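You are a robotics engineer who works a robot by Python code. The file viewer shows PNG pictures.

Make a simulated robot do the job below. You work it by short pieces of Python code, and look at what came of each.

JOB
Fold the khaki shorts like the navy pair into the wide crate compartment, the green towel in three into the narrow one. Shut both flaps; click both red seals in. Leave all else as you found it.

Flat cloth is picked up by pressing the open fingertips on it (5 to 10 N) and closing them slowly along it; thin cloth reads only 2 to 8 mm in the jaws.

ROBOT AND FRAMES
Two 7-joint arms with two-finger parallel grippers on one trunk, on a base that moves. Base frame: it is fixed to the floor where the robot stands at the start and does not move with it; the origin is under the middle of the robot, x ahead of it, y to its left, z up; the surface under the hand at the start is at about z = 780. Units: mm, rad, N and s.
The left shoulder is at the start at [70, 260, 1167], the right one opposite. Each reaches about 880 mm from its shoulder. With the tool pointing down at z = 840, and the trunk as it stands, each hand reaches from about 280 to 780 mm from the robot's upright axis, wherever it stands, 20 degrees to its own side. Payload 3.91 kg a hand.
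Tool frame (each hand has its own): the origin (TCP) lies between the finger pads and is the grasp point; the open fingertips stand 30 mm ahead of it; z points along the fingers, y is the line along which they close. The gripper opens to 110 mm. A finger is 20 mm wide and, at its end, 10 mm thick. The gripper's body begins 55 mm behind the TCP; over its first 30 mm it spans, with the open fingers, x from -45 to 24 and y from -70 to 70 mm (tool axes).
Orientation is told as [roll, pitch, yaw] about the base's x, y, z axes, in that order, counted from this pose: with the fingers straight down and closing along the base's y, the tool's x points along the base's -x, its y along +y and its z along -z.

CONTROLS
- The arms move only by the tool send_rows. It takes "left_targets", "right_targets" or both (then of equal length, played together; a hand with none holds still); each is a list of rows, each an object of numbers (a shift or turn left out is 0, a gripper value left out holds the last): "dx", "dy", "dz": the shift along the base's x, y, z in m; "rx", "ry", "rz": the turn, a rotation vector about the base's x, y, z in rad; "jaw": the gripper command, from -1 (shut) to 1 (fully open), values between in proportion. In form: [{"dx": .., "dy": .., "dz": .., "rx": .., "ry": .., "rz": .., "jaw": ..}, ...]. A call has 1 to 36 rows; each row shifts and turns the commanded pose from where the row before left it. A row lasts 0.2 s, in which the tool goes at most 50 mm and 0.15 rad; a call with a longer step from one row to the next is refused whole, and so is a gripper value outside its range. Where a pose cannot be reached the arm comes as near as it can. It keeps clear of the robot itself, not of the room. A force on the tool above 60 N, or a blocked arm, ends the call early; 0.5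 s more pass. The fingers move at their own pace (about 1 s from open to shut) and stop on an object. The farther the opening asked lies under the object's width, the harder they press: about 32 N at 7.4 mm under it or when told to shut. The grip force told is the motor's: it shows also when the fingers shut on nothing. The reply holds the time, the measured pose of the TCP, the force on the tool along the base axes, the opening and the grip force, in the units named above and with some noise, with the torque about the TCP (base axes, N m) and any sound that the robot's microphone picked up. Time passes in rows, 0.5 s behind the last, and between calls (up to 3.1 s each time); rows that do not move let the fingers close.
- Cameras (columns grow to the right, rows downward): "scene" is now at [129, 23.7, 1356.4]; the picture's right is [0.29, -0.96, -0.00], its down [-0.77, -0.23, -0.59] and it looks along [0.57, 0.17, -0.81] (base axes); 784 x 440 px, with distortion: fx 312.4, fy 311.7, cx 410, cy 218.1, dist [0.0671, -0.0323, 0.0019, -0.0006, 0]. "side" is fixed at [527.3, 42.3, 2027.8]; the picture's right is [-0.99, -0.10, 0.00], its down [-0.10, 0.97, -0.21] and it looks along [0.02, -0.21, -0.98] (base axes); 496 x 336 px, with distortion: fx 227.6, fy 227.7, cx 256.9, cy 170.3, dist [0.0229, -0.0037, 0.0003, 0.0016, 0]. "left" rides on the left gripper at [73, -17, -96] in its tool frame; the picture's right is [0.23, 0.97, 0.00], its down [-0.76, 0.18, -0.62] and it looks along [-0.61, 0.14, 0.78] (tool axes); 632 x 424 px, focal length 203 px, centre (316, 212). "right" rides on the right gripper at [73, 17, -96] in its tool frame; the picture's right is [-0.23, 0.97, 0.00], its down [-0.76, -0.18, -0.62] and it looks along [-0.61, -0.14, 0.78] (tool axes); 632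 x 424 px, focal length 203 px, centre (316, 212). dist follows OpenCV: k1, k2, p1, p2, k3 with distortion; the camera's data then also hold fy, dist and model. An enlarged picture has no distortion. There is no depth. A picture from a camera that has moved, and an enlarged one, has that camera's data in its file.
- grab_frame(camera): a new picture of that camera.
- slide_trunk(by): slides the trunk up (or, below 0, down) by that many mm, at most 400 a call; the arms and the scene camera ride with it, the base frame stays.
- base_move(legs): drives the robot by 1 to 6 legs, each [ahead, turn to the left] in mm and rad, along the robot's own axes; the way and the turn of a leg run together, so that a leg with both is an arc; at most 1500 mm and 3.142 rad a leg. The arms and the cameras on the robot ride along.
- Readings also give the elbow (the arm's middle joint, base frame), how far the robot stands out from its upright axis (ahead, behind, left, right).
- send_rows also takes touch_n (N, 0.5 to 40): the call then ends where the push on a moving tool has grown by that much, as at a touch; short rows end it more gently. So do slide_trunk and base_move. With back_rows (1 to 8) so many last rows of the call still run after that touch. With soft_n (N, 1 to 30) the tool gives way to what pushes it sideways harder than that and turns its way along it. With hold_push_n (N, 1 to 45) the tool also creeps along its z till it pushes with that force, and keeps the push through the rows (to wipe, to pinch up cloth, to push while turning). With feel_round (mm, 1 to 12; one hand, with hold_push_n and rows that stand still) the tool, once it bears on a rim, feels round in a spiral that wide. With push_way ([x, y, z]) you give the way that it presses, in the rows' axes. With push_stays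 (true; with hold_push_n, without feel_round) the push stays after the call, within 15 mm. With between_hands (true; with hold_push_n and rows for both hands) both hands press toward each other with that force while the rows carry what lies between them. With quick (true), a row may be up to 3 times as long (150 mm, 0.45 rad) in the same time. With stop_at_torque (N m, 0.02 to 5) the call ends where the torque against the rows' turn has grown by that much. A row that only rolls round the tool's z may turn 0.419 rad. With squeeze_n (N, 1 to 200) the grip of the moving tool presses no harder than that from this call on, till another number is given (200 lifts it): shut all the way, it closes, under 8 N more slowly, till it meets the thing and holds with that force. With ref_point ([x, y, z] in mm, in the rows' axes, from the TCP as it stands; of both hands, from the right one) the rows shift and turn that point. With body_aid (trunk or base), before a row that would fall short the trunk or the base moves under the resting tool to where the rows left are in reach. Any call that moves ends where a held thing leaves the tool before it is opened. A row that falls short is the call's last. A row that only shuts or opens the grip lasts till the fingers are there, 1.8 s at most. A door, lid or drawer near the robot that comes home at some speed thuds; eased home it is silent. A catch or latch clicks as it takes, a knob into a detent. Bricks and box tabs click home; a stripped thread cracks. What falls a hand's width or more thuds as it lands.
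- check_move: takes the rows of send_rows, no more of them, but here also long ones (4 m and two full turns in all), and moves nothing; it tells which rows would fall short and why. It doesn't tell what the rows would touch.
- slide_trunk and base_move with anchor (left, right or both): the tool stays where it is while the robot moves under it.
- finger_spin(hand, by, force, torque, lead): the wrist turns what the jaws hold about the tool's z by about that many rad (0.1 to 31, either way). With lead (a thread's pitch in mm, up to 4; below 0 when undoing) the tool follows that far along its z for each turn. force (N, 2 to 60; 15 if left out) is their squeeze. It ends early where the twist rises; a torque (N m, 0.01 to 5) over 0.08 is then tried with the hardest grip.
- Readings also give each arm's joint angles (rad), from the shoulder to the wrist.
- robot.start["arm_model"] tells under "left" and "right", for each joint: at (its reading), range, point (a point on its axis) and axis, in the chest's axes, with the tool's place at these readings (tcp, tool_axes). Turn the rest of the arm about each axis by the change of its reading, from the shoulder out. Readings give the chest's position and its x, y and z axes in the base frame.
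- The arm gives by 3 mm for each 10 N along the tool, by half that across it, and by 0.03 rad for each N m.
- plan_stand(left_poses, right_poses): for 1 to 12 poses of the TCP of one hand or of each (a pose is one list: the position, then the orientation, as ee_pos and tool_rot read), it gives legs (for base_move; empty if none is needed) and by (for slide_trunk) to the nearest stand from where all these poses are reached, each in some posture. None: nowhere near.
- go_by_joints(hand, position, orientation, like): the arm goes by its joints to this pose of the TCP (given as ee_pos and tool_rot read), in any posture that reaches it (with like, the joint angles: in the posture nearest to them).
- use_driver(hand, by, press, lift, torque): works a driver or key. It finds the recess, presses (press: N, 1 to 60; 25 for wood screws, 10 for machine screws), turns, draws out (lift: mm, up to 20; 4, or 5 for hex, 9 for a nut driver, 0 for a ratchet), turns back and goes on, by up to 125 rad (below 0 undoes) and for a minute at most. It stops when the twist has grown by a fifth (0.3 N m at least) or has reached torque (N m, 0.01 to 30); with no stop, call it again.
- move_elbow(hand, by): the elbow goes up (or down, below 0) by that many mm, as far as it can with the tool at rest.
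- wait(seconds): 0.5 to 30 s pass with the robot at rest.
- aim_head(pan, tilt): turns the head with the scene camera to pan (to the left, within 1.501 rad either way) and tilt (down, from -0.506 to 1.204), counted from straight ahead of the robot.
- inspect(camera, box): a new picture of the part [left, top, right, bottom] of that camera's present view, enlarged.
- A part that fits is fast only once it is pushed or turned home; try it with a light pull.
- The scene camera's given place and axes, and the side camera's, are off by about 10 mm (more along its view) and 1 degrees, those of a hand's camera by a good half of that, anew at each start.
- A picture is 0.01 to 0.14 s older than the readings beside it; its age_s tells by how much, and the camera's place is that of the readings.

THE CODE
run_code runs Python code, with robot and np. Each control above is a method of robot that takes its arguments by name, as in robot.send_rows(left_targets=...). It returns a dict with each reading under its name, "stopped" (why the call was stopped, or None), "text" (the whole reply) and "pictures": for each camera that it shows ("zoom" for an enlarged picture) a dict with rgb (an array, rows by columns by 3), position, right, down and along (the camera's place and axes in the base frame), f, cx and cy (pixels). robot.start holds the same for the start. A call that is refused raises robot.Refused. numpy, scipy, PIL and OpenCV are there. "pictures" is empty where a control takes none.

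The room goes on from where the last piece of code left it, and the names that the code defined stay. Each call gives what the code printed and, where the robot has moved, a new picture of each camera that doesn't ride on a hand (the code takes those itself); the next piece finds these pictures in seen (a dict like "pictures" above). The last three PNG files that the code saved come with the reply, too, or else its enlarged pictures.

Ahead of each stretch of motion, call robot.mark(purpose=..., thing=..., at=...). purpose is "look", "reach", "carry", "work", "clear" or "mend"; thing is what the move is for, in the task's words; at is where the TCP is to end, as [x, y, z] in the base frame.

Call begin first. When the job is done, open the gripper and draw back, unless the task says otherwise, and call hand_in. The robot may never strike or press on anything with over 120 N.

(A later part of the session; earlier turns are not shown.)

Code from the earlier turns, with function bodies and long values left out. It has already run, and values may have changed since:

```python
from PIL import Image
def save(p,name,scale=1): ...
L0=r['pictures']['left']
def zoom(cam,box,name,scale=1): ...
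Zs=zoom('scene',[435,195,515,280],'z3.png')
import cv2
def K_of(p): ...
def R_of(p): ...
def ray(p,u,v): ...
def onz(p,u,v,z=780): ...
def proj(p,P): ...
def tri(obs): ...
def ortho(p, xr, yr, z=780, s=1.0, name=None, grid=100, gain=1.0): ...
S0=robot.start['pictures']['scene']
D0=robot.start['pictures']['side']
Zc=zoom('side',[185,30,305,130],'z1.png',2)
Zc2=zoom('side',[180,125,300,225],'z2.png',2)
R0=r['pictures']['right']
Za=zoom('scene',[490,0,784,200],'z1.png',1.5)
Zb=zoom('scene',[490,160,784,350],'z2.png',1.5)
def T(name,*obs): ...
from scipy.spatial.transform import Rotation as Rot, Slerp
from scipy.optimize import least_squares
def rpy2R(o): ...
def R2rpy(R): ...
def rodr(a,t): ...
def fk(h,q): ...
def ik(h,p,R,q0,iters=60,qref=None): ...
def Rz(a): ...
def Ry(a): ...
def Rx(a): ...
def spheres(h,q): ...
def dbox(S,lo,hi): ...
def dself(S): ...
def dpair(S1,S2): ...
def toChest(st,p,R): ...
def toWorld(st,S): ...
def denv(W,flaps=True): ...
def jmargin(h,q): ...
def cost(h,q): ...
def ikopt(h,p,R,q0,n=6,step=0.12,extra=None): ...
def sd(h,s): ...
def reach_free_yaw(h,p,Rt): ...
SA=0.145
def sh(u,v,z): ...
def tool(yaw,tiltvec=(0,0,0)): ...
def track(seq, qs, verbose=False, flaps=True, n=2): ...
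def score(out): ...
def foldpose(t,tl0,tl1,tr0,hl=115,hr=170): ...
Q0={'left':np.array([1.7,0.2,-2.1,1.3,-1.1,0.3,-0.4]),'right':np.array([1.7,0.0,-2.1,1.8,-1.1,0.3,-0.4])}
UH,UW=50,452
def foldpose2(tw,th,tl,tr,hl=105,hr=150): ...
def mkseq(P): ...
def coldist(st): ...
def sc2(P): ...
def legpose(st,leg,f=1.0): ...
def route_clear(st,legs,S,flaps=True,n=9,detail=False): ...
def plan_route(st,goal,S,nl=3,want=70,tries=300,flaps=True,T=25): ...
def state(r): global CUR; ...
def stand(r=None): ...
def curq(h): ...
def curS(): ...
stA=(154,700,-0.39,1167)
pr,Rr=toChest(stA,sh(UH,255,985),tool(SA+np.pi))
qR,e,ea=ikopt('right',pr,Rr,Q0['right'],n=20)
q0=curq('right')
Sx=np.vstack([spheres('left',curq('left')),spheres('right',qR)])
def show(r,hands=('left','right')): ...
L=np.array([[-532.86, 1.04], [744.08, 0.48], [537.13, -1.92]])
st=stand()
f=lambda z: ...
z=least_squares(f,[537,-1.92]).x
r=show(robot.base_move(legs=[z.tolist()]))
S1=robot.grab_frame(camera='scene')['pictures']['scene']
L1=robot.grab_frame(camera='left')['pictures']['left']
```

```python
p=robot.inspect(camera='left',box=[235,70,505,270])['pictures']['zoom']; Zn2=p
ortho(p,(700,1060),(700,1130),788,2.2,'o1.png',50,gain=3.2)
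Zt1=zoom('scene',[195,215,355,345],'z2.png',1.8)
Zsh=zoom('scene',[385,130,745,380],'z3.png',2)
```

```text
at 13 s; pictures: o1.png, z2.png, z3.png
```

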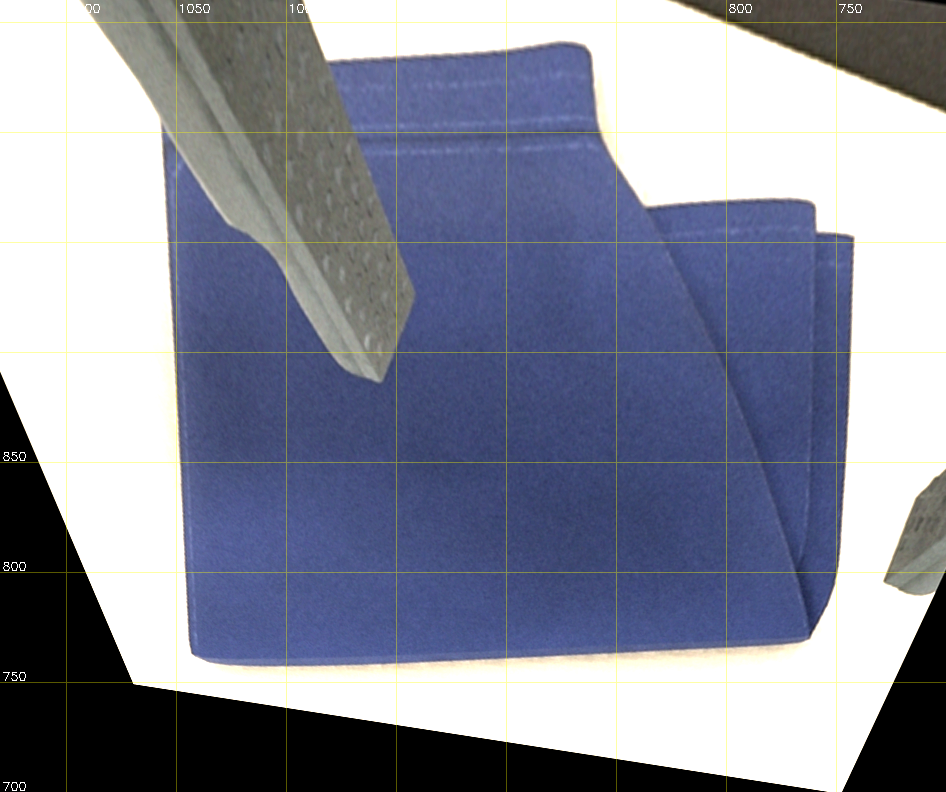

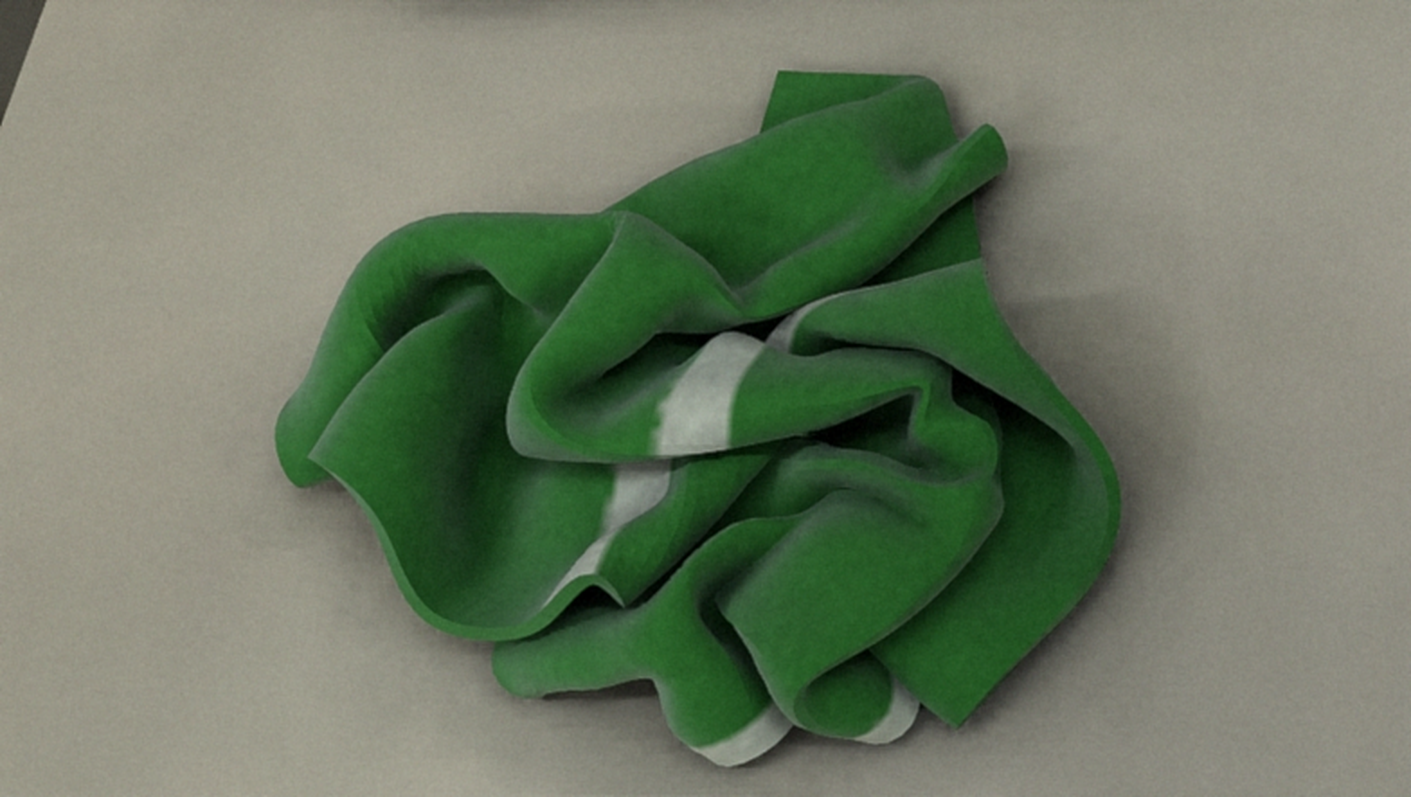

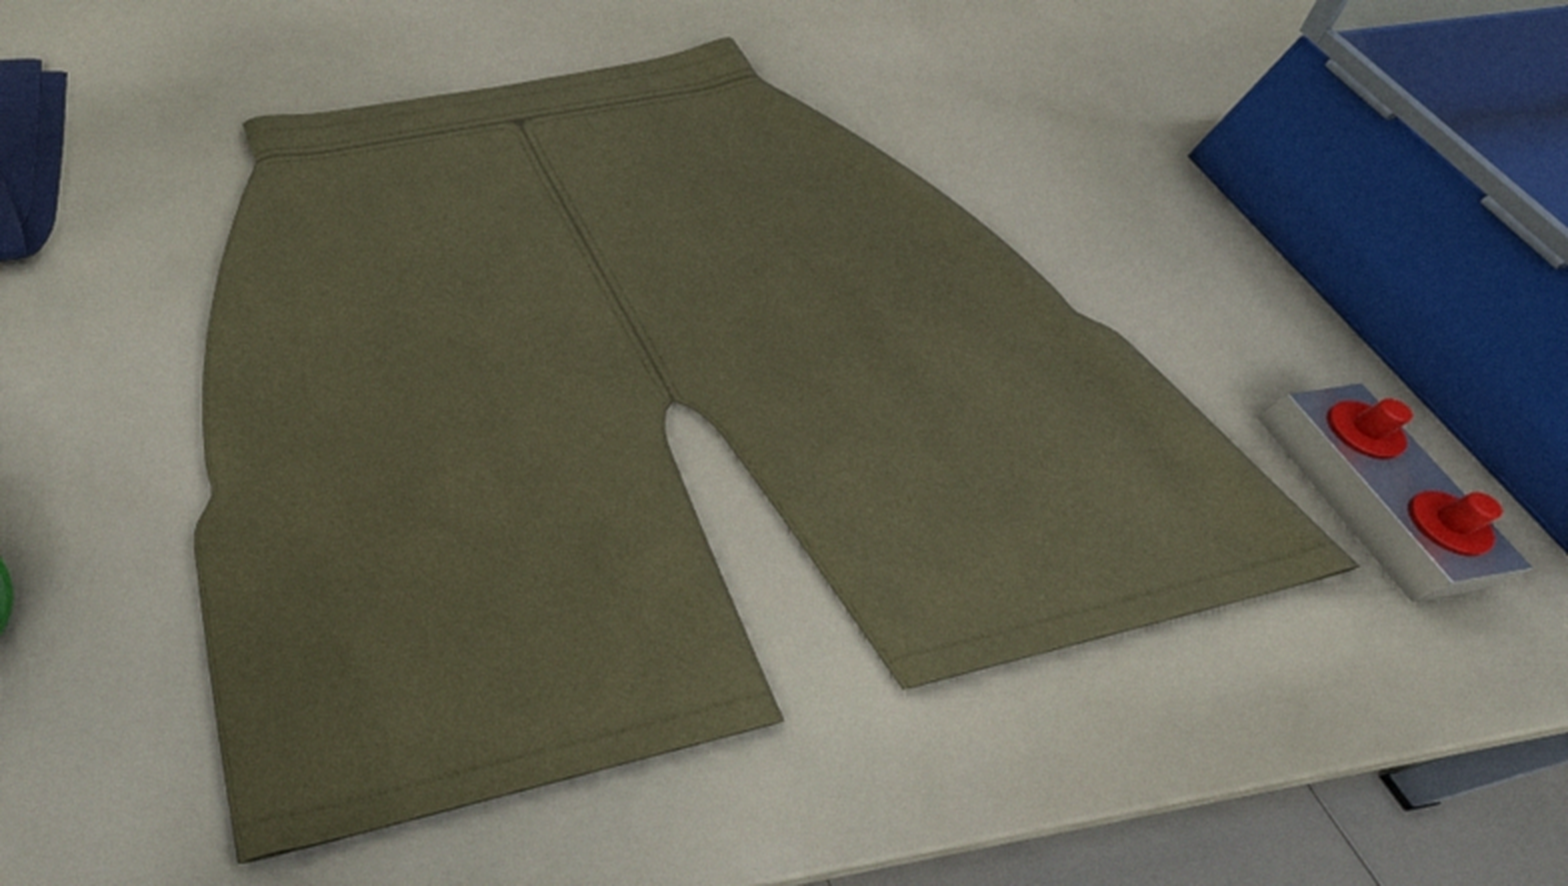

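```python
pts={'hemL':(239,862),'hemLi':(783,718),'hemRi':(903,688),'hemR':(1358,567),'crotch':(674,402),'seamW':(520,123),'waistL':(245,122),'waistR':(733,38),'wbL':(257,160),'wbR':(757,74),'notchL':(211,492),'crateFL':(1188,155)}
for k,(u,v) in pts.items(): print(k,onz(Zsh,u/2,v/2,782))
print('L0',[onz(L0,u/2,v/2,782) for u,v in ((1239,119),(706,68),(571,54),(619,379))])
print('L1',[onz(L1,u/2,v/2,782) for u,v in ((170,442),(65,518))])
Zf=zoom('scene',[235,115,345,175],'z1.png',2)
Zlf=zoom('left',[180,140,260,220],'z2.png',1.5)
Zlf2=zoom('left',[370,170,450,250],'z3.png',1.5)
print(CUR['left_ee_pos'],CUR['left_tool_rot'])
```

```text
hemL [382.8 669.  782. ]
hemLi [424.5 390.9 782. ]
hemRi [433.6 324.2 782. ]
hemR [475.2  48.4 782. ]
crotch [611.3 387.1 782. ]
seamW [853.4 424.1 782. ]
waistL [872.1 623.  782. ]
waistR [930.7 237.7 782. ]
wbL [833.3 617.9 782. ]
wbR [889.1 233.8 782. ]
notchL [575.9 668.6 782. ]
crateFL [779.8 -40.7 782. ]
L0 [array([385.2, 668.6, 782. ]), array([430.8, 379.3, 782. ]), array([441.1, 311.3, 782. ]), array([624.3, 374.6, 782. ])]
L1 [array([873.2, 404.6, 782. ]), array([950.8, 201.8, 782. ])]
[771.4, 842.3, 962.2] [-0.002, 0.0, -0.382]
at 13 s; pictures: z1.png, z2.png, z3.png
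```

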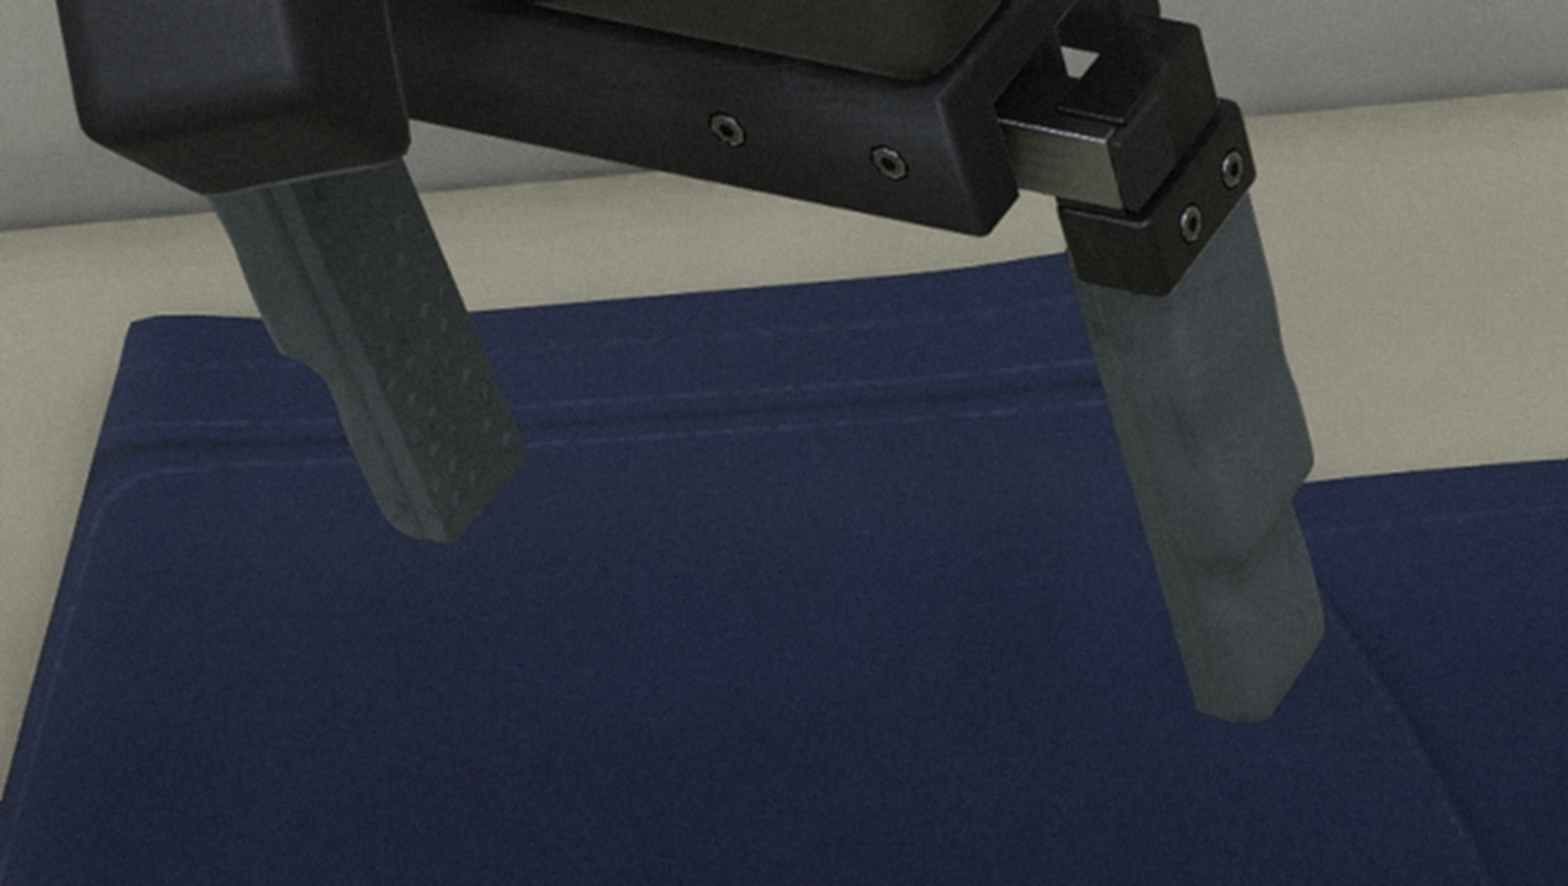

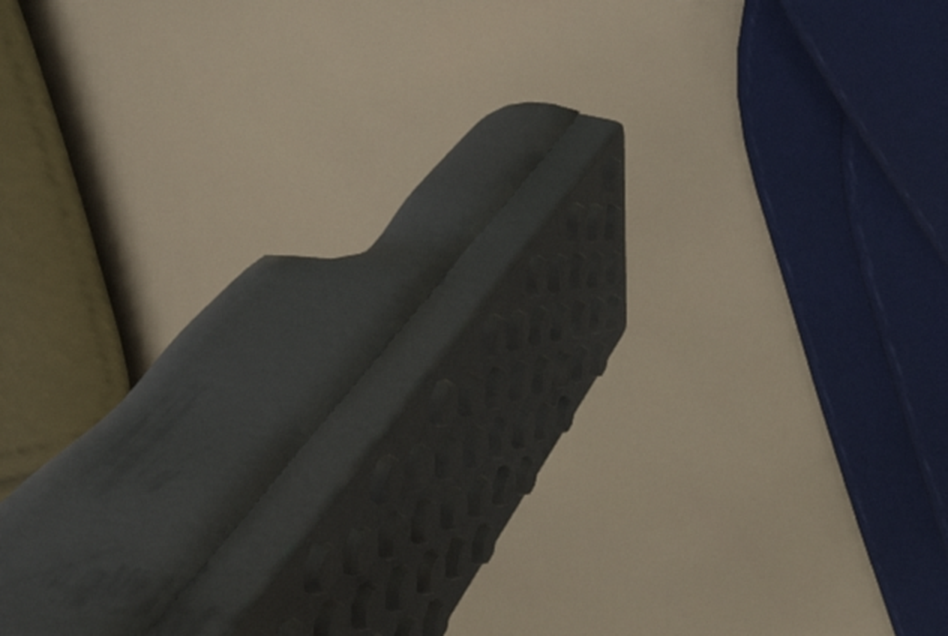

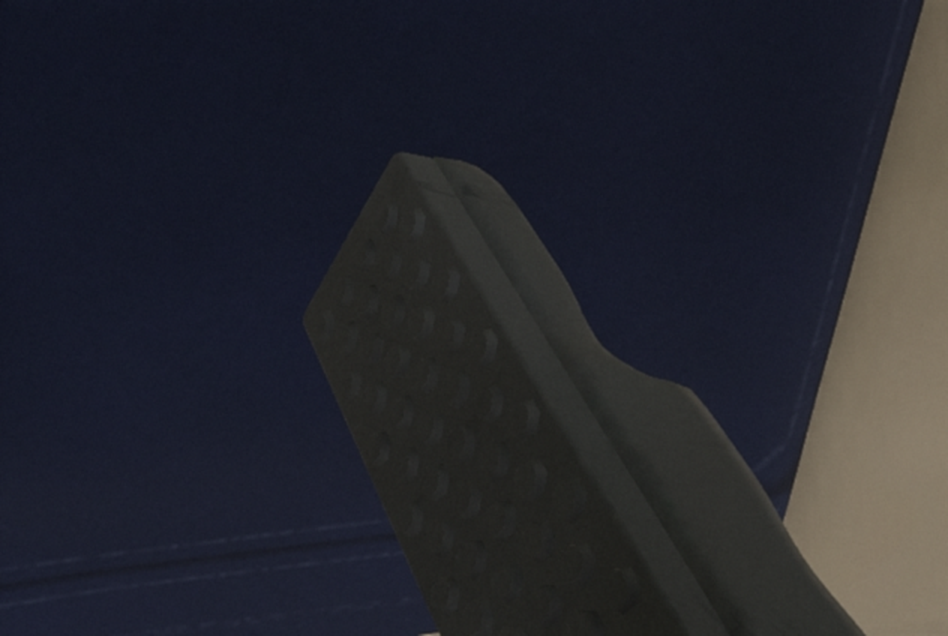

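```python
CAL={c:np.zeros(6) for c in ('scene','side','left','right')}
def cal(p,cam,c=None):
    c=CAL[cam] if c is None else c
    R=R_of(p); q=dict(p); q['position']=np.array(p['position'])+R.T@c[:3]
    R2=Rot.from_rotvec(c[3:]/1000).as_matrix()@R; q['right'],q['down'],q['along']=R2; return q
def tpt(r,h,v): return np.array(r[h+'_ee_pos'])+rpy2R(r[h+'_tool_rot'])@np.array(v,float)
OBS=[]  # cam,pic,u,v,key or xyz,sigma_px
def ob(cam,p,s,u,v,X,sig=1.0): OBS.append((cam,p,(u+.5)/s-.5,(v+.5)/s-.5,X,sig))
for k,(u,v) in pts.items():
    if k not in ('notchL','waistL','waistR'): ob('scene',Zsh,2,u,v,k,1.0)
ob('scene',Zsh,2,1398,409,'sealF');ob('scene',Zsh,2,1486,504,'sealN');ob('scene',Zsh,2,1451,581,'holdNL')
for k,(u,v) in {'hemL':(324,435),'hemLi':(576,466),'hemRi':(639,475),'crotch':(659,350),'seamW':(706,231),'wbR':(838,243)}.items(): ob('scene',S0,2,u,v,k,0.7)
ob('scene',Zs,1,257,303,'hemR',2);ob('scene',Zs,1,402,124,'sealF',2);ob('scene',Zs,1,387,246,'sealN',2);ob('scene',Zs,1,308,332,'holdNL',2)
ob('scene',Za,1.5,182,545,'crateFL',2)
for k,(u,v) in {'hemL':(1239,119),'hemLi':(706,68),'hemRi':(571,54),'crotch':(619,379)}.items(): ob('left',L0,2,u,v,k,0.7)
ob('left',L0,2,101,444,'crateFL',0.7)
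ob('left',L1,2,170,442,'seamW',0.8)
for k,(u,v) in {'hemRi':(808,833),'hemLi':(812,880),'crotch':(697,862),'seamW':(547,872),'wbR':(548,746)}.items(): ob('side',D0,3,u,v,k,0.7)
ob('side',Zc2,2,671,632,'hemR');ob('side',Zc2,2,586,575,'sealF',2);ob('side',Zc2,2,665,577,'sealN',2);ob('side',Zc2,2,700,606,'holdNL')
for k,a,b in (('rimNL',(Zb,1.5,218,333),(Zc2,2,732,453)),('rimFL',(Za,1.5,224,438),(Zc2,2,272,443)),('rimFR',(Za,1.5,1085,555),(Zc,2,284,409)),('holeN',(Zb,1.5,853,463),(Zc2,2,746,104)),('holeF',(Za,1.5,636,479),(Zc2,2,282,94)),('flapLN',(Za,1.5,176,378),(Zc2,2,767,574))):
    ob('scene',*a,k,1.3);ob('side',*b,k,1.3)
ob('scene',Zf,2,455,543,tpt(CUR,'left',(10,55,30)),3);ob('scene',Zf,2,527,461,tpt(CUR,'left',(-10,55,30)),3);ob('scene',Zf,2,1198,712,tpt(CUR,'left',(10,-55,30)),3)
ob('left',Zlf,1.5,623,122,tpt(CUR,'left',(10,-55,30)),5);ob('left',Zlf,1.5,626,330,tpt(CUR,'left',(-10,-55,30)),5)
ob('left',Zlf2,1.5,400,152,tpt(CUR,'left',(10,55,30)),5);ob('left',Zlf2,1.5,303,321,tpt(CUR,'left',(-10,55,30)),5)
r0=robot.start
ob('right',R0,2,476,393,tpt(r0,'right',(10,-55,30)),1);ob('right',R0,2,495,434,tpt(r0,'right',(-10,-55,30)),1);ob('right',R0,2,792,327,tpt(r0,'right',(10,55,30)),1);ob('right',R0,2,791,381,tpt(r0,'right',(-10,55,30)),1)
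ob('right',R0,2,1101,583,'rimFL',1.5)
ONTAB={'hemL':3,'hemLi':3,'hemRi':3,'hemR':3,'crotch':3,'seamW':4,'wbL':5,'wbR':5,'crateFL':0}
ZT=[780,6]
def bundle(verbose=True):
    global PT,ZTAB
    keys=sorted({o[4] for o in OBS if isinstance(o[4],str)}); cams=list(CAL)
    X0=[]
    for k in keys:
        oo=[o for o in OBS if isinstance(o[4],str) and o[4]==k]
        X0.append(onz(oo[0][1],oo[0][2],oo[0][3],782) if k in ONTAB else tri([o[1:4] for o in oo])[0])
    pri={'scene':[7,7,12,12,12,12],'side':[7,7,12,12,12,12],'left':[4,4,6,7,7,7],'right':[4,4,6,7,7,7]}
    def res(z,split=False):
        C={c:z[6*i:6*i+6] for i,c in enumerate(cams)}; zt=z[24]; X=dict(zip(keys,z[25:].reshape(-1,3))); cache={}
        a=[]
        for cam,p,u,v,k,sg in OBS:
            if id(p) not in cache: cache[id(p)]=cal(p,cam,C[cam])
            Xk=X[k] if isinstance(k,str) else k; q=cache[id(p)]
            s2=np.hypot(sg,1.0*p['f']/np.linalg.norm(Xk-q['position'])*(0.3 if (cam in('left','right') and not isinstance(k,str)) else 1))
            a.append((proj(q,Xk)[0]-[u,v])/s2)
        if split: return a
        return np.r_[np.ravel(a),np.ravel([C[c]/pri[c] for c in cams]),(zt-ZT[0])/ZT[1],[(X[k][2]-zt-ONTAB[k])/1.5 for k in keys if k in ONTAB]]
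    z=least_squares(res,np.r_[np.ravel([CAL[c] for c in cams]),ZT[0],np.ravel(X0)],loss='soft_l1',f_scale=2).x
    for i,c in enumerate(cams): CAL[c]=z[6*i:6*i+6]
    PT=dict(zip(keys,z[25:].reshape(-1,3)));ZTAB=z[24]
    print(CAL,'table',round(ZTAB,1))
    if verbose:
        for k in PT: print(k,PT[k])
    for o,a in zip(OBS,res(z,True)):
        if np.linalg.norm(a)>2: print('  big',o[0],o[4],a)
bundle()
```

```text
{'scene': array([  5.7,   0.3,   4.3, -13.6, -13.4,   0.6]), 'side': array([-2.1, -2. ,  7.1, -4.7,  1.5,  0.1]), 'left': array([-1.6, -2.3,  4.1, -1.9,  9.7, -1.4]), 'right': array([ 0.2, -6.3,  1.5, -3.1, -3.3,  4.5])} table 779.6
crateFL [797.1 -76.1 779.7]
crotch [621.6 369.  782. ]
flapLN [ 445.1   -5.2 1152.6]
hemL [390.5 655.8 783.6]
hemLi [432.1 375.8 782.4]
hemR [481.5  29.1 783.4]
hemRi [441.7 308.  781.7]
holdNL [462.2   7.5 803.8]
holeF [ 832.  -353.   889.3]
holeN [ 465.5 -380.9  890.7]
rimFL [799.7 -77.8 884.7]
rimFR [ 843.5 -629.9  884.6]
rimNL [ 453.1 -102.5  888.9]
sealF [552.7  -9.7 828.3]
sealN [492.7 -13.4 828.7]
seamW [866.8 405.8 783.6]
wbL [843.9 601.  784.6]
wbR [901.4 211.3 784.4]
at 13 s; pictures: none, as the robot has not moved
```

```python
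from scipy.interpolate import PchipInterpolator, CubicSpline
SO=np.array([436.5,342.]);SA=0.144
U=np.array([np.cos(SA),np.sin(SA),0]);V=np.array([-np.sin(SA),np.cos(SA),0])
def pose(h): return np.array(CUR[h+'_ee_pos'],float),rpy2R(CUR[h+'_tool_rot'])
def jw(mm): return float(np.clip(-1+2*mm/110,-1,1))
def sample(h,wps,n,ts=None,ease=True,start=None):
    # wps: list of (p,R) after the present pose; returns n+1 poses
    P=[start or pose(h)]+list(wps)
    if ts is None: ts=np.linspace(0,1,len(P))
    else: ts=np.r_[0,ts]
    s=np.linspace(0,1,n+1)
    if ease: s=0.45*s+0.55*(0.5-0.5*np.cos(np.pi*s))
    pp=PchipInterpolator(ts,np.array([p for p,R in P]))(s) if len(P)>2 else P[0][0]+np.outer(s,P[1][0]-P[0][0])
    RR=Slerp(ts,Rot.from_matrix(np.array([R for p,R in P])))(np.clip(s,0,1)).as_matrix()
    return list(zip(pp,RR))
def torows(ps,jaws=None):
    rows=[]
    for i in range(1,len(ps)):
        d=(ps[i][0]-ps[i-1][0])/1000; w=Rot.from_matrix(ps[i][1]@ps[i-1][1].T).as_rotvec()
        r=dict(zip(('dx','dy','dz','rx','ry','rz'),[float(x) for x in np.r_[d,w]]))
        if jaws is not None:
            j=jaws if np.isscalar(jaws) else jaws[i-1]
            if j is not None: r['jaw']=float(j)
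        rows.append(r)
    return rows
def maxstep(rows): return max(np.linalg.norm([r['dx'],r['dy'],r['dz']]) for r in rows)*1000,max(np.linalg.norm([r['rx'],r['ry'],r['rz']]) for r in rows)
def plan(left=None,right=None,n=None,jl=None,jr=None,ts=None,speed=40,turn=0.135,ease=True,check=True,flaps=True):
    W={'left':left,'right':right};W={h:w for h,w in W.items() if w}
    for m in ([n] if n else range(1,37)):
        PS={h:sample(h,w,m,ts,ease) for h,w in W.items()}
        RW={h:torows(PS[h],jl if h=='left' else jr) for h in W}
        ms=np.max([maxstep(r) for r in RW.values()],axis=0)
        if ms[0]<=speed and ms[1]<=turn: break
    kw={h+'_targets':RW[h] for h in RW}
    if check:
        st=stand(); out,qs=track([(st,{h:PS[h][i] for h in PS}) for i in range(1,m+1)],{h:curq(h) for h in ('left','right')},n=1,flaps=flaps)
        txt=''
        for h in PS:
            w=min(out,key=lambda r:r[h]['env'])
            txt+=' | %s err%.0f jm%.2f self%.0f %s %.0f'%(h,max(r[h]['e'] for r in out),min(r[h]['jm'] for r in out),min(r[h]['self'] for r in out),w[h]['what'],w[h]['env'])
        print('rows',m,'step',np.round(ms,2).tolist(),txt,'pair %.0f'%min(r['pair'] for r in out))
        print('  check:',robot.check_move(**kw)['text'])
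    return kw
def tipsat(p,R): return np.array(p,float)-30*R[:,2],R
RH0=tool(SA+np.pi,V*0.05); RW0=tool(SA-np.pi,-V*0.17)
preH=tipsat(sh(50,278,860),RH0); preW=tipsat(sh(452,165,850),RW0)
qR,e,ea=ikopt('right',*toChest(stand(),*preH),Q0['right'],n=20); print(np.round(qR,2).tolist(),e)
q0=curq('right'); SL=spheres('left',curq('left'))
for f in np.linspace(0,1,11):
    q=q0+(qR-q0)*f; S=spheres('right',q); W=toWorld(stand(),S); d=denv(W)
    print(round(f,1),W[-1,:3],{k:round(v) for k,v in d.items()},round(dself(S)),round(dpair(S,SL)))
p0,R0_=pose('left')
kwL=plan(left=[((p0+preW[0])/2+[0,0,20],tool(-1.7,-V*0.08)),preW],jl=jw(46))
```

```text
[1.77, -0.22, -1.8, 2.07, -1.23, 0.09, 0.18] 0.0013646885520112917
0.0 [ 353.8  115.5 1000.4] {'table': 271, 'crate': 239, 'lflap': 89, 'rflap': 732, 'wall': 733} 124 408
0.1 [313.3 100.4 967.7] {'table': 242, 'crate': 224, 'lflap': 111, 'rflap': 709, 'wall': 787} 139 408
0.2 [307.  124.8 917.7] {'table': 187, 'crate': 206, 'lflap': 139, 'rflap': 712, 'wall': 807} 146 408
0.3 [337.3 182.6 872.9] {'table': 121, 'crate': 203, 'lflap': 149, 'rflap': 739, 'wall': 790} 146 408
0.4 [390.  265.8 850.9] {'table': 83, 'crate': 235, 'lflap': 143, 'rflap': 760, 'wall': 719} 137 408
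0.5 [442.4 364.6 856.3] {'table': 77, 'crate': 266, 'lflap': 156, 'rflap': 775, 'wall': 641} 121 408
0.6 [474.3 466.1 879.1] {'table': 84, 'crate': 255, 'lflap': 189, 'rflap': 767, 'wall': 583} 102 408
0.7 [478.3 555.4 901.3] {'table': 112, 'crate': 258, 'lflap': 165, 'rflap': 794, 'wall': 561} 84 314
0.8 [462.4 617.4 907.9] {'table': 145, 'crate': 328, 'lflap': 185, 'rflap': 858, 'wall': 570} 67 262
0.9 [445.4 641.2 895.8] {'table': 152, 'crate': 432, 'lflap': 248, 'rflap': 948, 'wall': 559} 48 252
1.0 [447.  624.4 878. ] {'table': 149, 'crate': 547, 'lflap': 343, 'rflap': 1055, 'wall': 556} 25 221
rows 26 step [14.89, 0.13]  | left err0 jm0.27 self43 table 136 pair 404
  check: every row is in reach
at 13 s; pictures: scene, side
```

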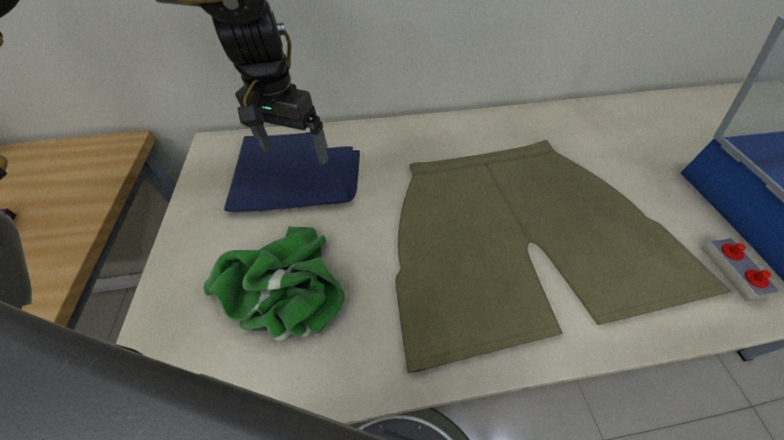

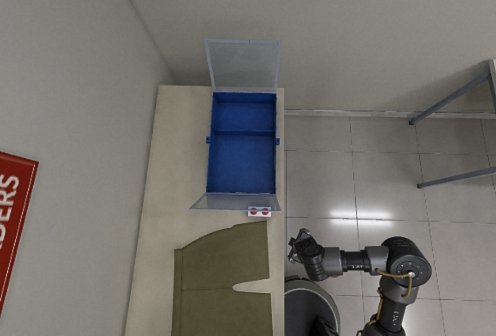

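```python
preH=tipsat(sh(50,270,890),RH0)
qR,e,ea=ikopt('right',*toChest(stand(),*preH),Q0['right'],n=20)
robot.mark(purpose='reach',thing='khaki shorts, left hem corner and left waist corner',at=tipsat(sh(50,280,782),RH0)[0].tolist())
r=show(robot.go_by_joints(hand='right',position=preH[0].tolist(),orientation=R2rpy(preH[1]).tolist(),like=qR.tolist()))
preH=tipsat(sh(50,280,815),RH0); preW=tipsat(sh(452,165,820),RW0)
p0,_=pose('left');p1,_=pose('right')
kw=plan(left=[((p0+preW[0])/2+[0,0,25],tool(-1.7,-V*0.08)),preW],right=[((p1+preH[0])/2,RH0),preH],jl=jw(46),jr=jw(46),turn=0.148)
```

```text
t 17.9 stopped: None stand [151.1, 700.9, -0.382, 1167.0] odo [153.3, 703.7, -0.383]
  left [771.4, 842.3, 962.2] [-0.002, 0.0, -0.382] F [-0.6, 0.2, 0.0] w 109.9 g 0.0 q [2.066, 0.75, -2.196, 1.777, -1.232, 0.295, 2.534]
  right [449.3, 616.7, 919.9] [0.004, -0.051, -2.997] F [-0.2, -0.1, -0.1] w 109.9 g 0.1 q [1.824, -0.187, -1.737, 2.101, -1.255, 0.157, 0.188]
rows 24 step [16.72, 0.14]  | left err0 jm0.27 self42 table 106 | right err0 jm0.16 self24 table 104 pair 82
  check: every row is in reach
at 18 s; pictures: scene, side
```

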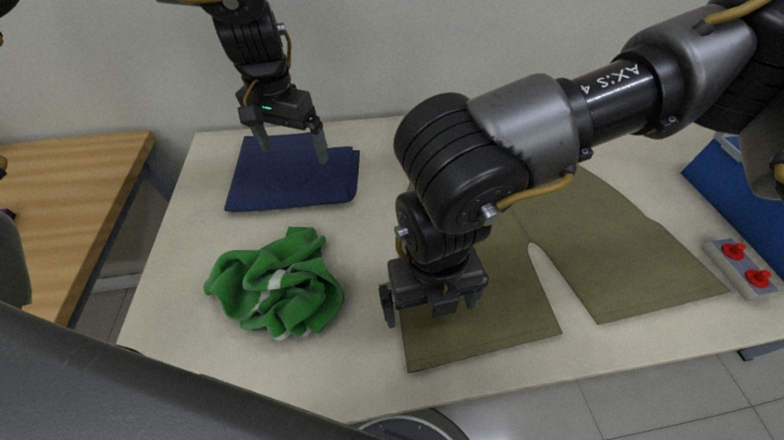

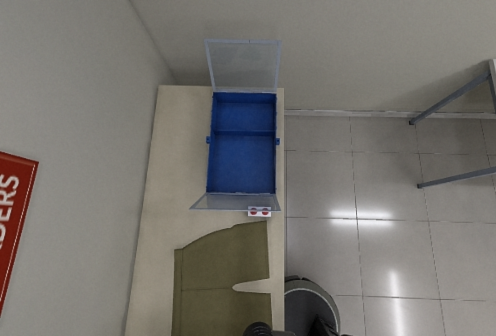

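```python
r=show(robot.send_rows(**kw))
def grab(cam): return cal(robot.grab_frame(camera=cam)['pictures'][cam],cam)
def marks(p,Ps,name=None,scale=2,gain=1.0,col=(255,0,255)):
    im=np.clip(cv2.resize(p['rgb'],None,fx=scale,fy=scale,interpolation=cv2.INTER_CUBIC).astype(float)*gain,0,255).astype(np.uint8).copy()
    if len(Ps):
        for u,v in proj(p,Ps):
            if abs(u)<5000: cv2.circle(im,(int(round((u+.5)*scale-.5)),int(round((v+.5)*scale-.5))),3,col,-1)
    if name: Image.fromarray(im).save(name)
    return im
def foot(h,z,w=None):
    w=(CUR[h+'_gripper_width'] if w is None else w)/2
    return [np.r_[tpt(CUR,h,(a,b,30))[:2],z] for a in (-10,10) for b in (-w-10,-w,w,w+10)]
Lp=grab('left');Rp=grab('right')
marks(Lp,foot('left',783),'l.png',gain=1.6);marks(Rp,foot('right',783),'r.png',gain=1.6);
```

```text
t 23.2 stopped: None stand [151.0, 700.9, -0.381, 1166.0] odo [153.3, 703.7, -0.383]
  left [854.4, 568.8, 849.6] [0.0, 0.173, -2.997] F [0.1, 0.2, -0.2] w 46.2 g 0.0 q [1.635, -0.072, -2.26, 0.702, -1.098, 0.387, -0.152]
  right [446.5, 626.4, 845.7] [0.0, -0.049, -2.997] F [-0.1, -0.3, -0.3] w 45.5 g 0.0 q [1.693, -0.251, -1.902, 2.026, -1.185, 0.0, 0.152]
   left joints allow a turn about the tool's z of : [3.142, -3.84]
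   right joints allow a turn about the tool's z of : [2.793, -3.142]
at 23 s; pictures: scene, side, l.png, r.png
```

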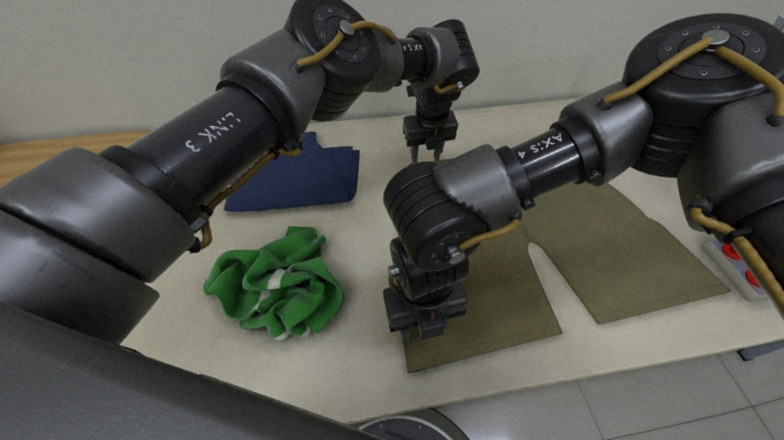

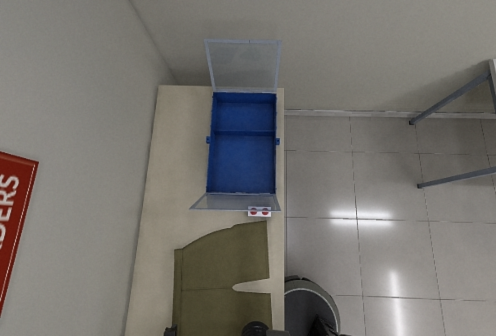

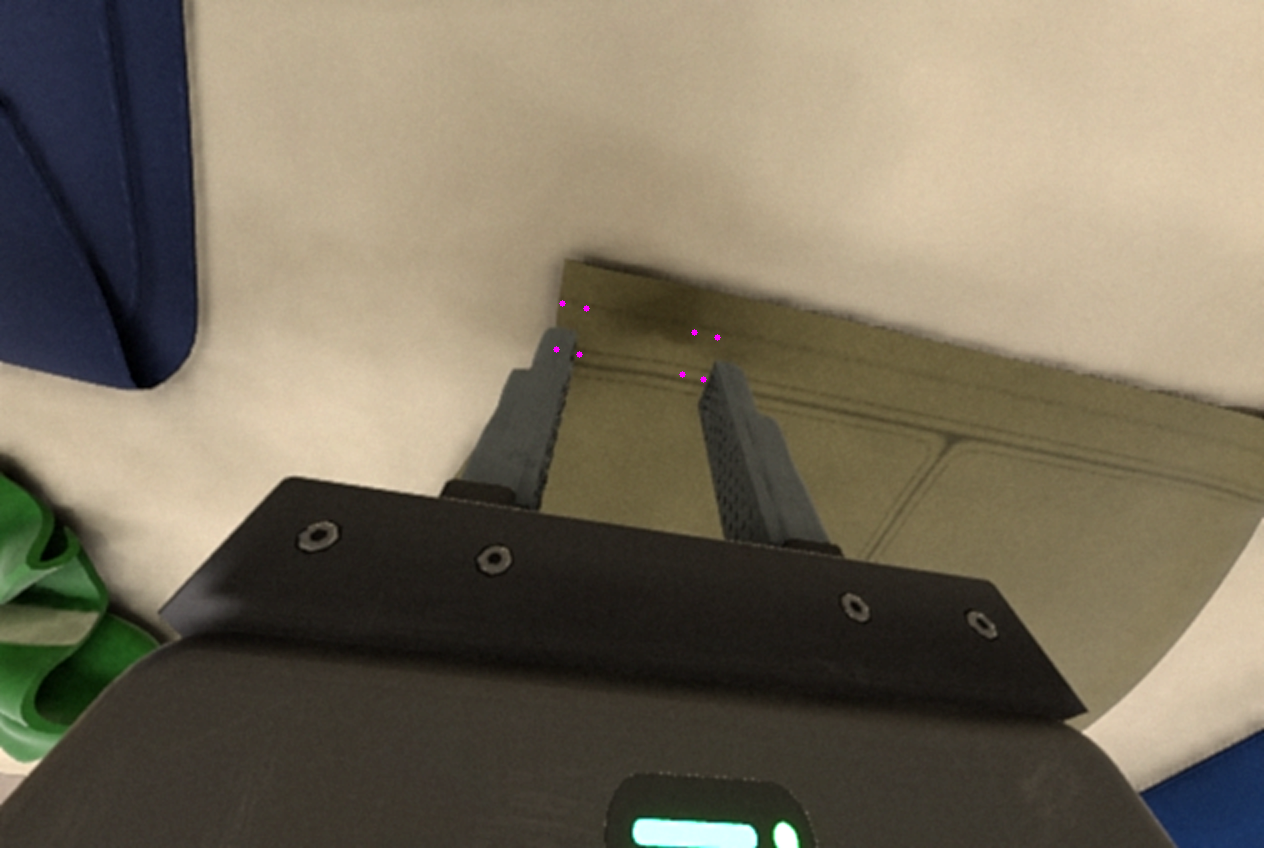

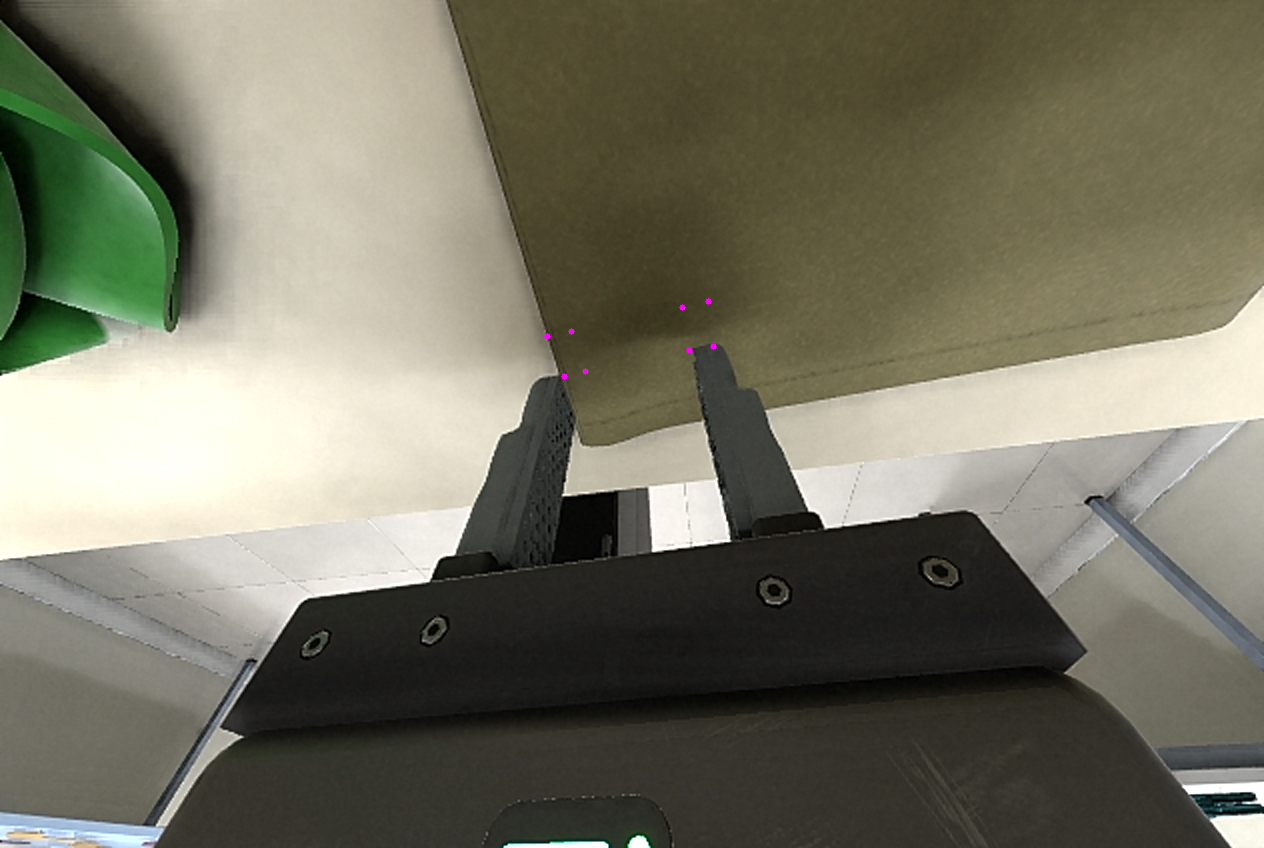

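```python
ob('left',{**Lp,**robot.grab_frame(camera='left')['pictures']['left']},2,955,440,'seamW',1.0)
pW=tipsat(sh(453,164,792),RW0); pH=tipsat(sh(48,279,790),RH0)
kw=plan(left=[pW],right=[pH],n=4,check=False)
r=robot.send_rows(**kw); state(r)
robot.mark(purpose='reach',thing='khaki shorts, pinch the two left corners',at=(pH[0]-[0,0,7]).tolist())
Z={'dx':0.0}
r=show(robot.send_rows(left_targets=[Z]*6,right_targets=[Z]*6,hold_push_n=7))
print(tpt(r,'left',(0,0,30)),tpt(r,'right',(0,0,30)))
```

```text
t 25.9 stopped: None stand [149.9, 700.9, -0.382, 1166.1] odo [153.3, 703.7, -0.383]
  left [858.4, 568.9, 814.4] [0.002, 0.164, -2.995] F [-2.4, 0.3, 6.0] w 46.2 g 0.0 q [1.546, -0.119, -2.334, 0.555, -1.045, 0.45, -0.183]
  right [445.1, 625.5, 812.6] [0.002, -0.045, -2.997] F [0.7, 0.0, 5.9] w 45.5 g 0.1 q [1.621, -0.264, -1.969, 1.981, -1.169, -0.07, 0.115]
   left_mean force : [-0.88, 0.4, 2.59]
   right_mean force : [0.29, -0.27, 2.91]
   left joints allow a turn about the tool's z of : [2.967, -3.491]
   right joints allow a turn about the tool's z of : [2.793, -3.142]
[863.3 569.6 784.8] [443.8 625.2 782.6]
at 26 s; pictures: scene, side
```

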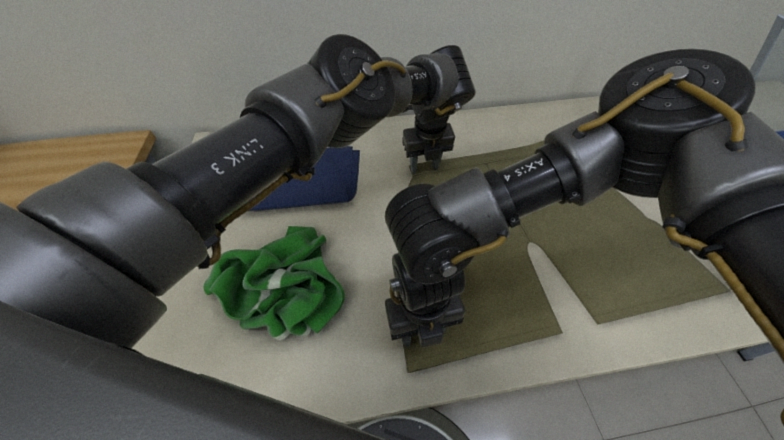

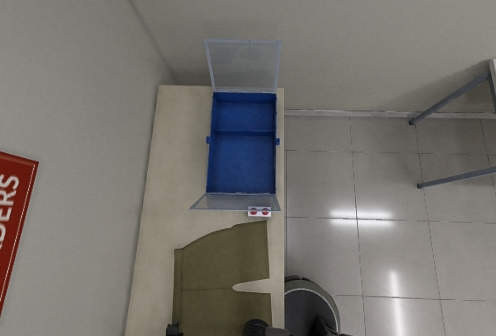

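```python
def closerows(w0,n=8):
    ws=np.linspace(w0,13,n)[1:]
    return [{'jaw':jw(w)} for w in ws]+[{'jaw':-1.0},{'dx':0.0}]
rows=closerows(46,7)
r=show(robot.send_rows(left_targets=rows,right_targets=rows,hold_push_n=7))
Lp=grab('left');Rp=grab('right')
marks(Lp,[],'l.png',gain=1.6);marks(Rp,[],'r.png',gain=1.6);
```

```text
t 33.8 stopped: None stand [149.8, 701.2, -0.382, 1166.0] odo [153.3, 703.7, -0.383]
  left [858.3, 568.7, 815.3] [0.0, 0.164, -3.0] F [-2.7, 0.9, 7.3] w 7.0 g 10.9 q [1.546, -0.122, -2.334, 0.548, -1.051, 0.452, -0.194]
  right [445.1, 625.3, 812.8] [-0.005, -0.044, -2.997] F [0.7, -0.2, 4.6] w 4.4 g 31.8 q [1.618, -0.257, -1.965, 1.986, -1.168, -0.073, 0.11]
   left_mean force : [-2.34, 0.31, 6.86]
   right_mean force : [0.8, -0.18, 6.93]
   left joints allow a turn about the tool's z of : [2.967, -3.491]
   right joints allow a turn about the tool's z of : [2.793, -3.142]
at 34 s; pictures: scene, side, l.png, r.png
```

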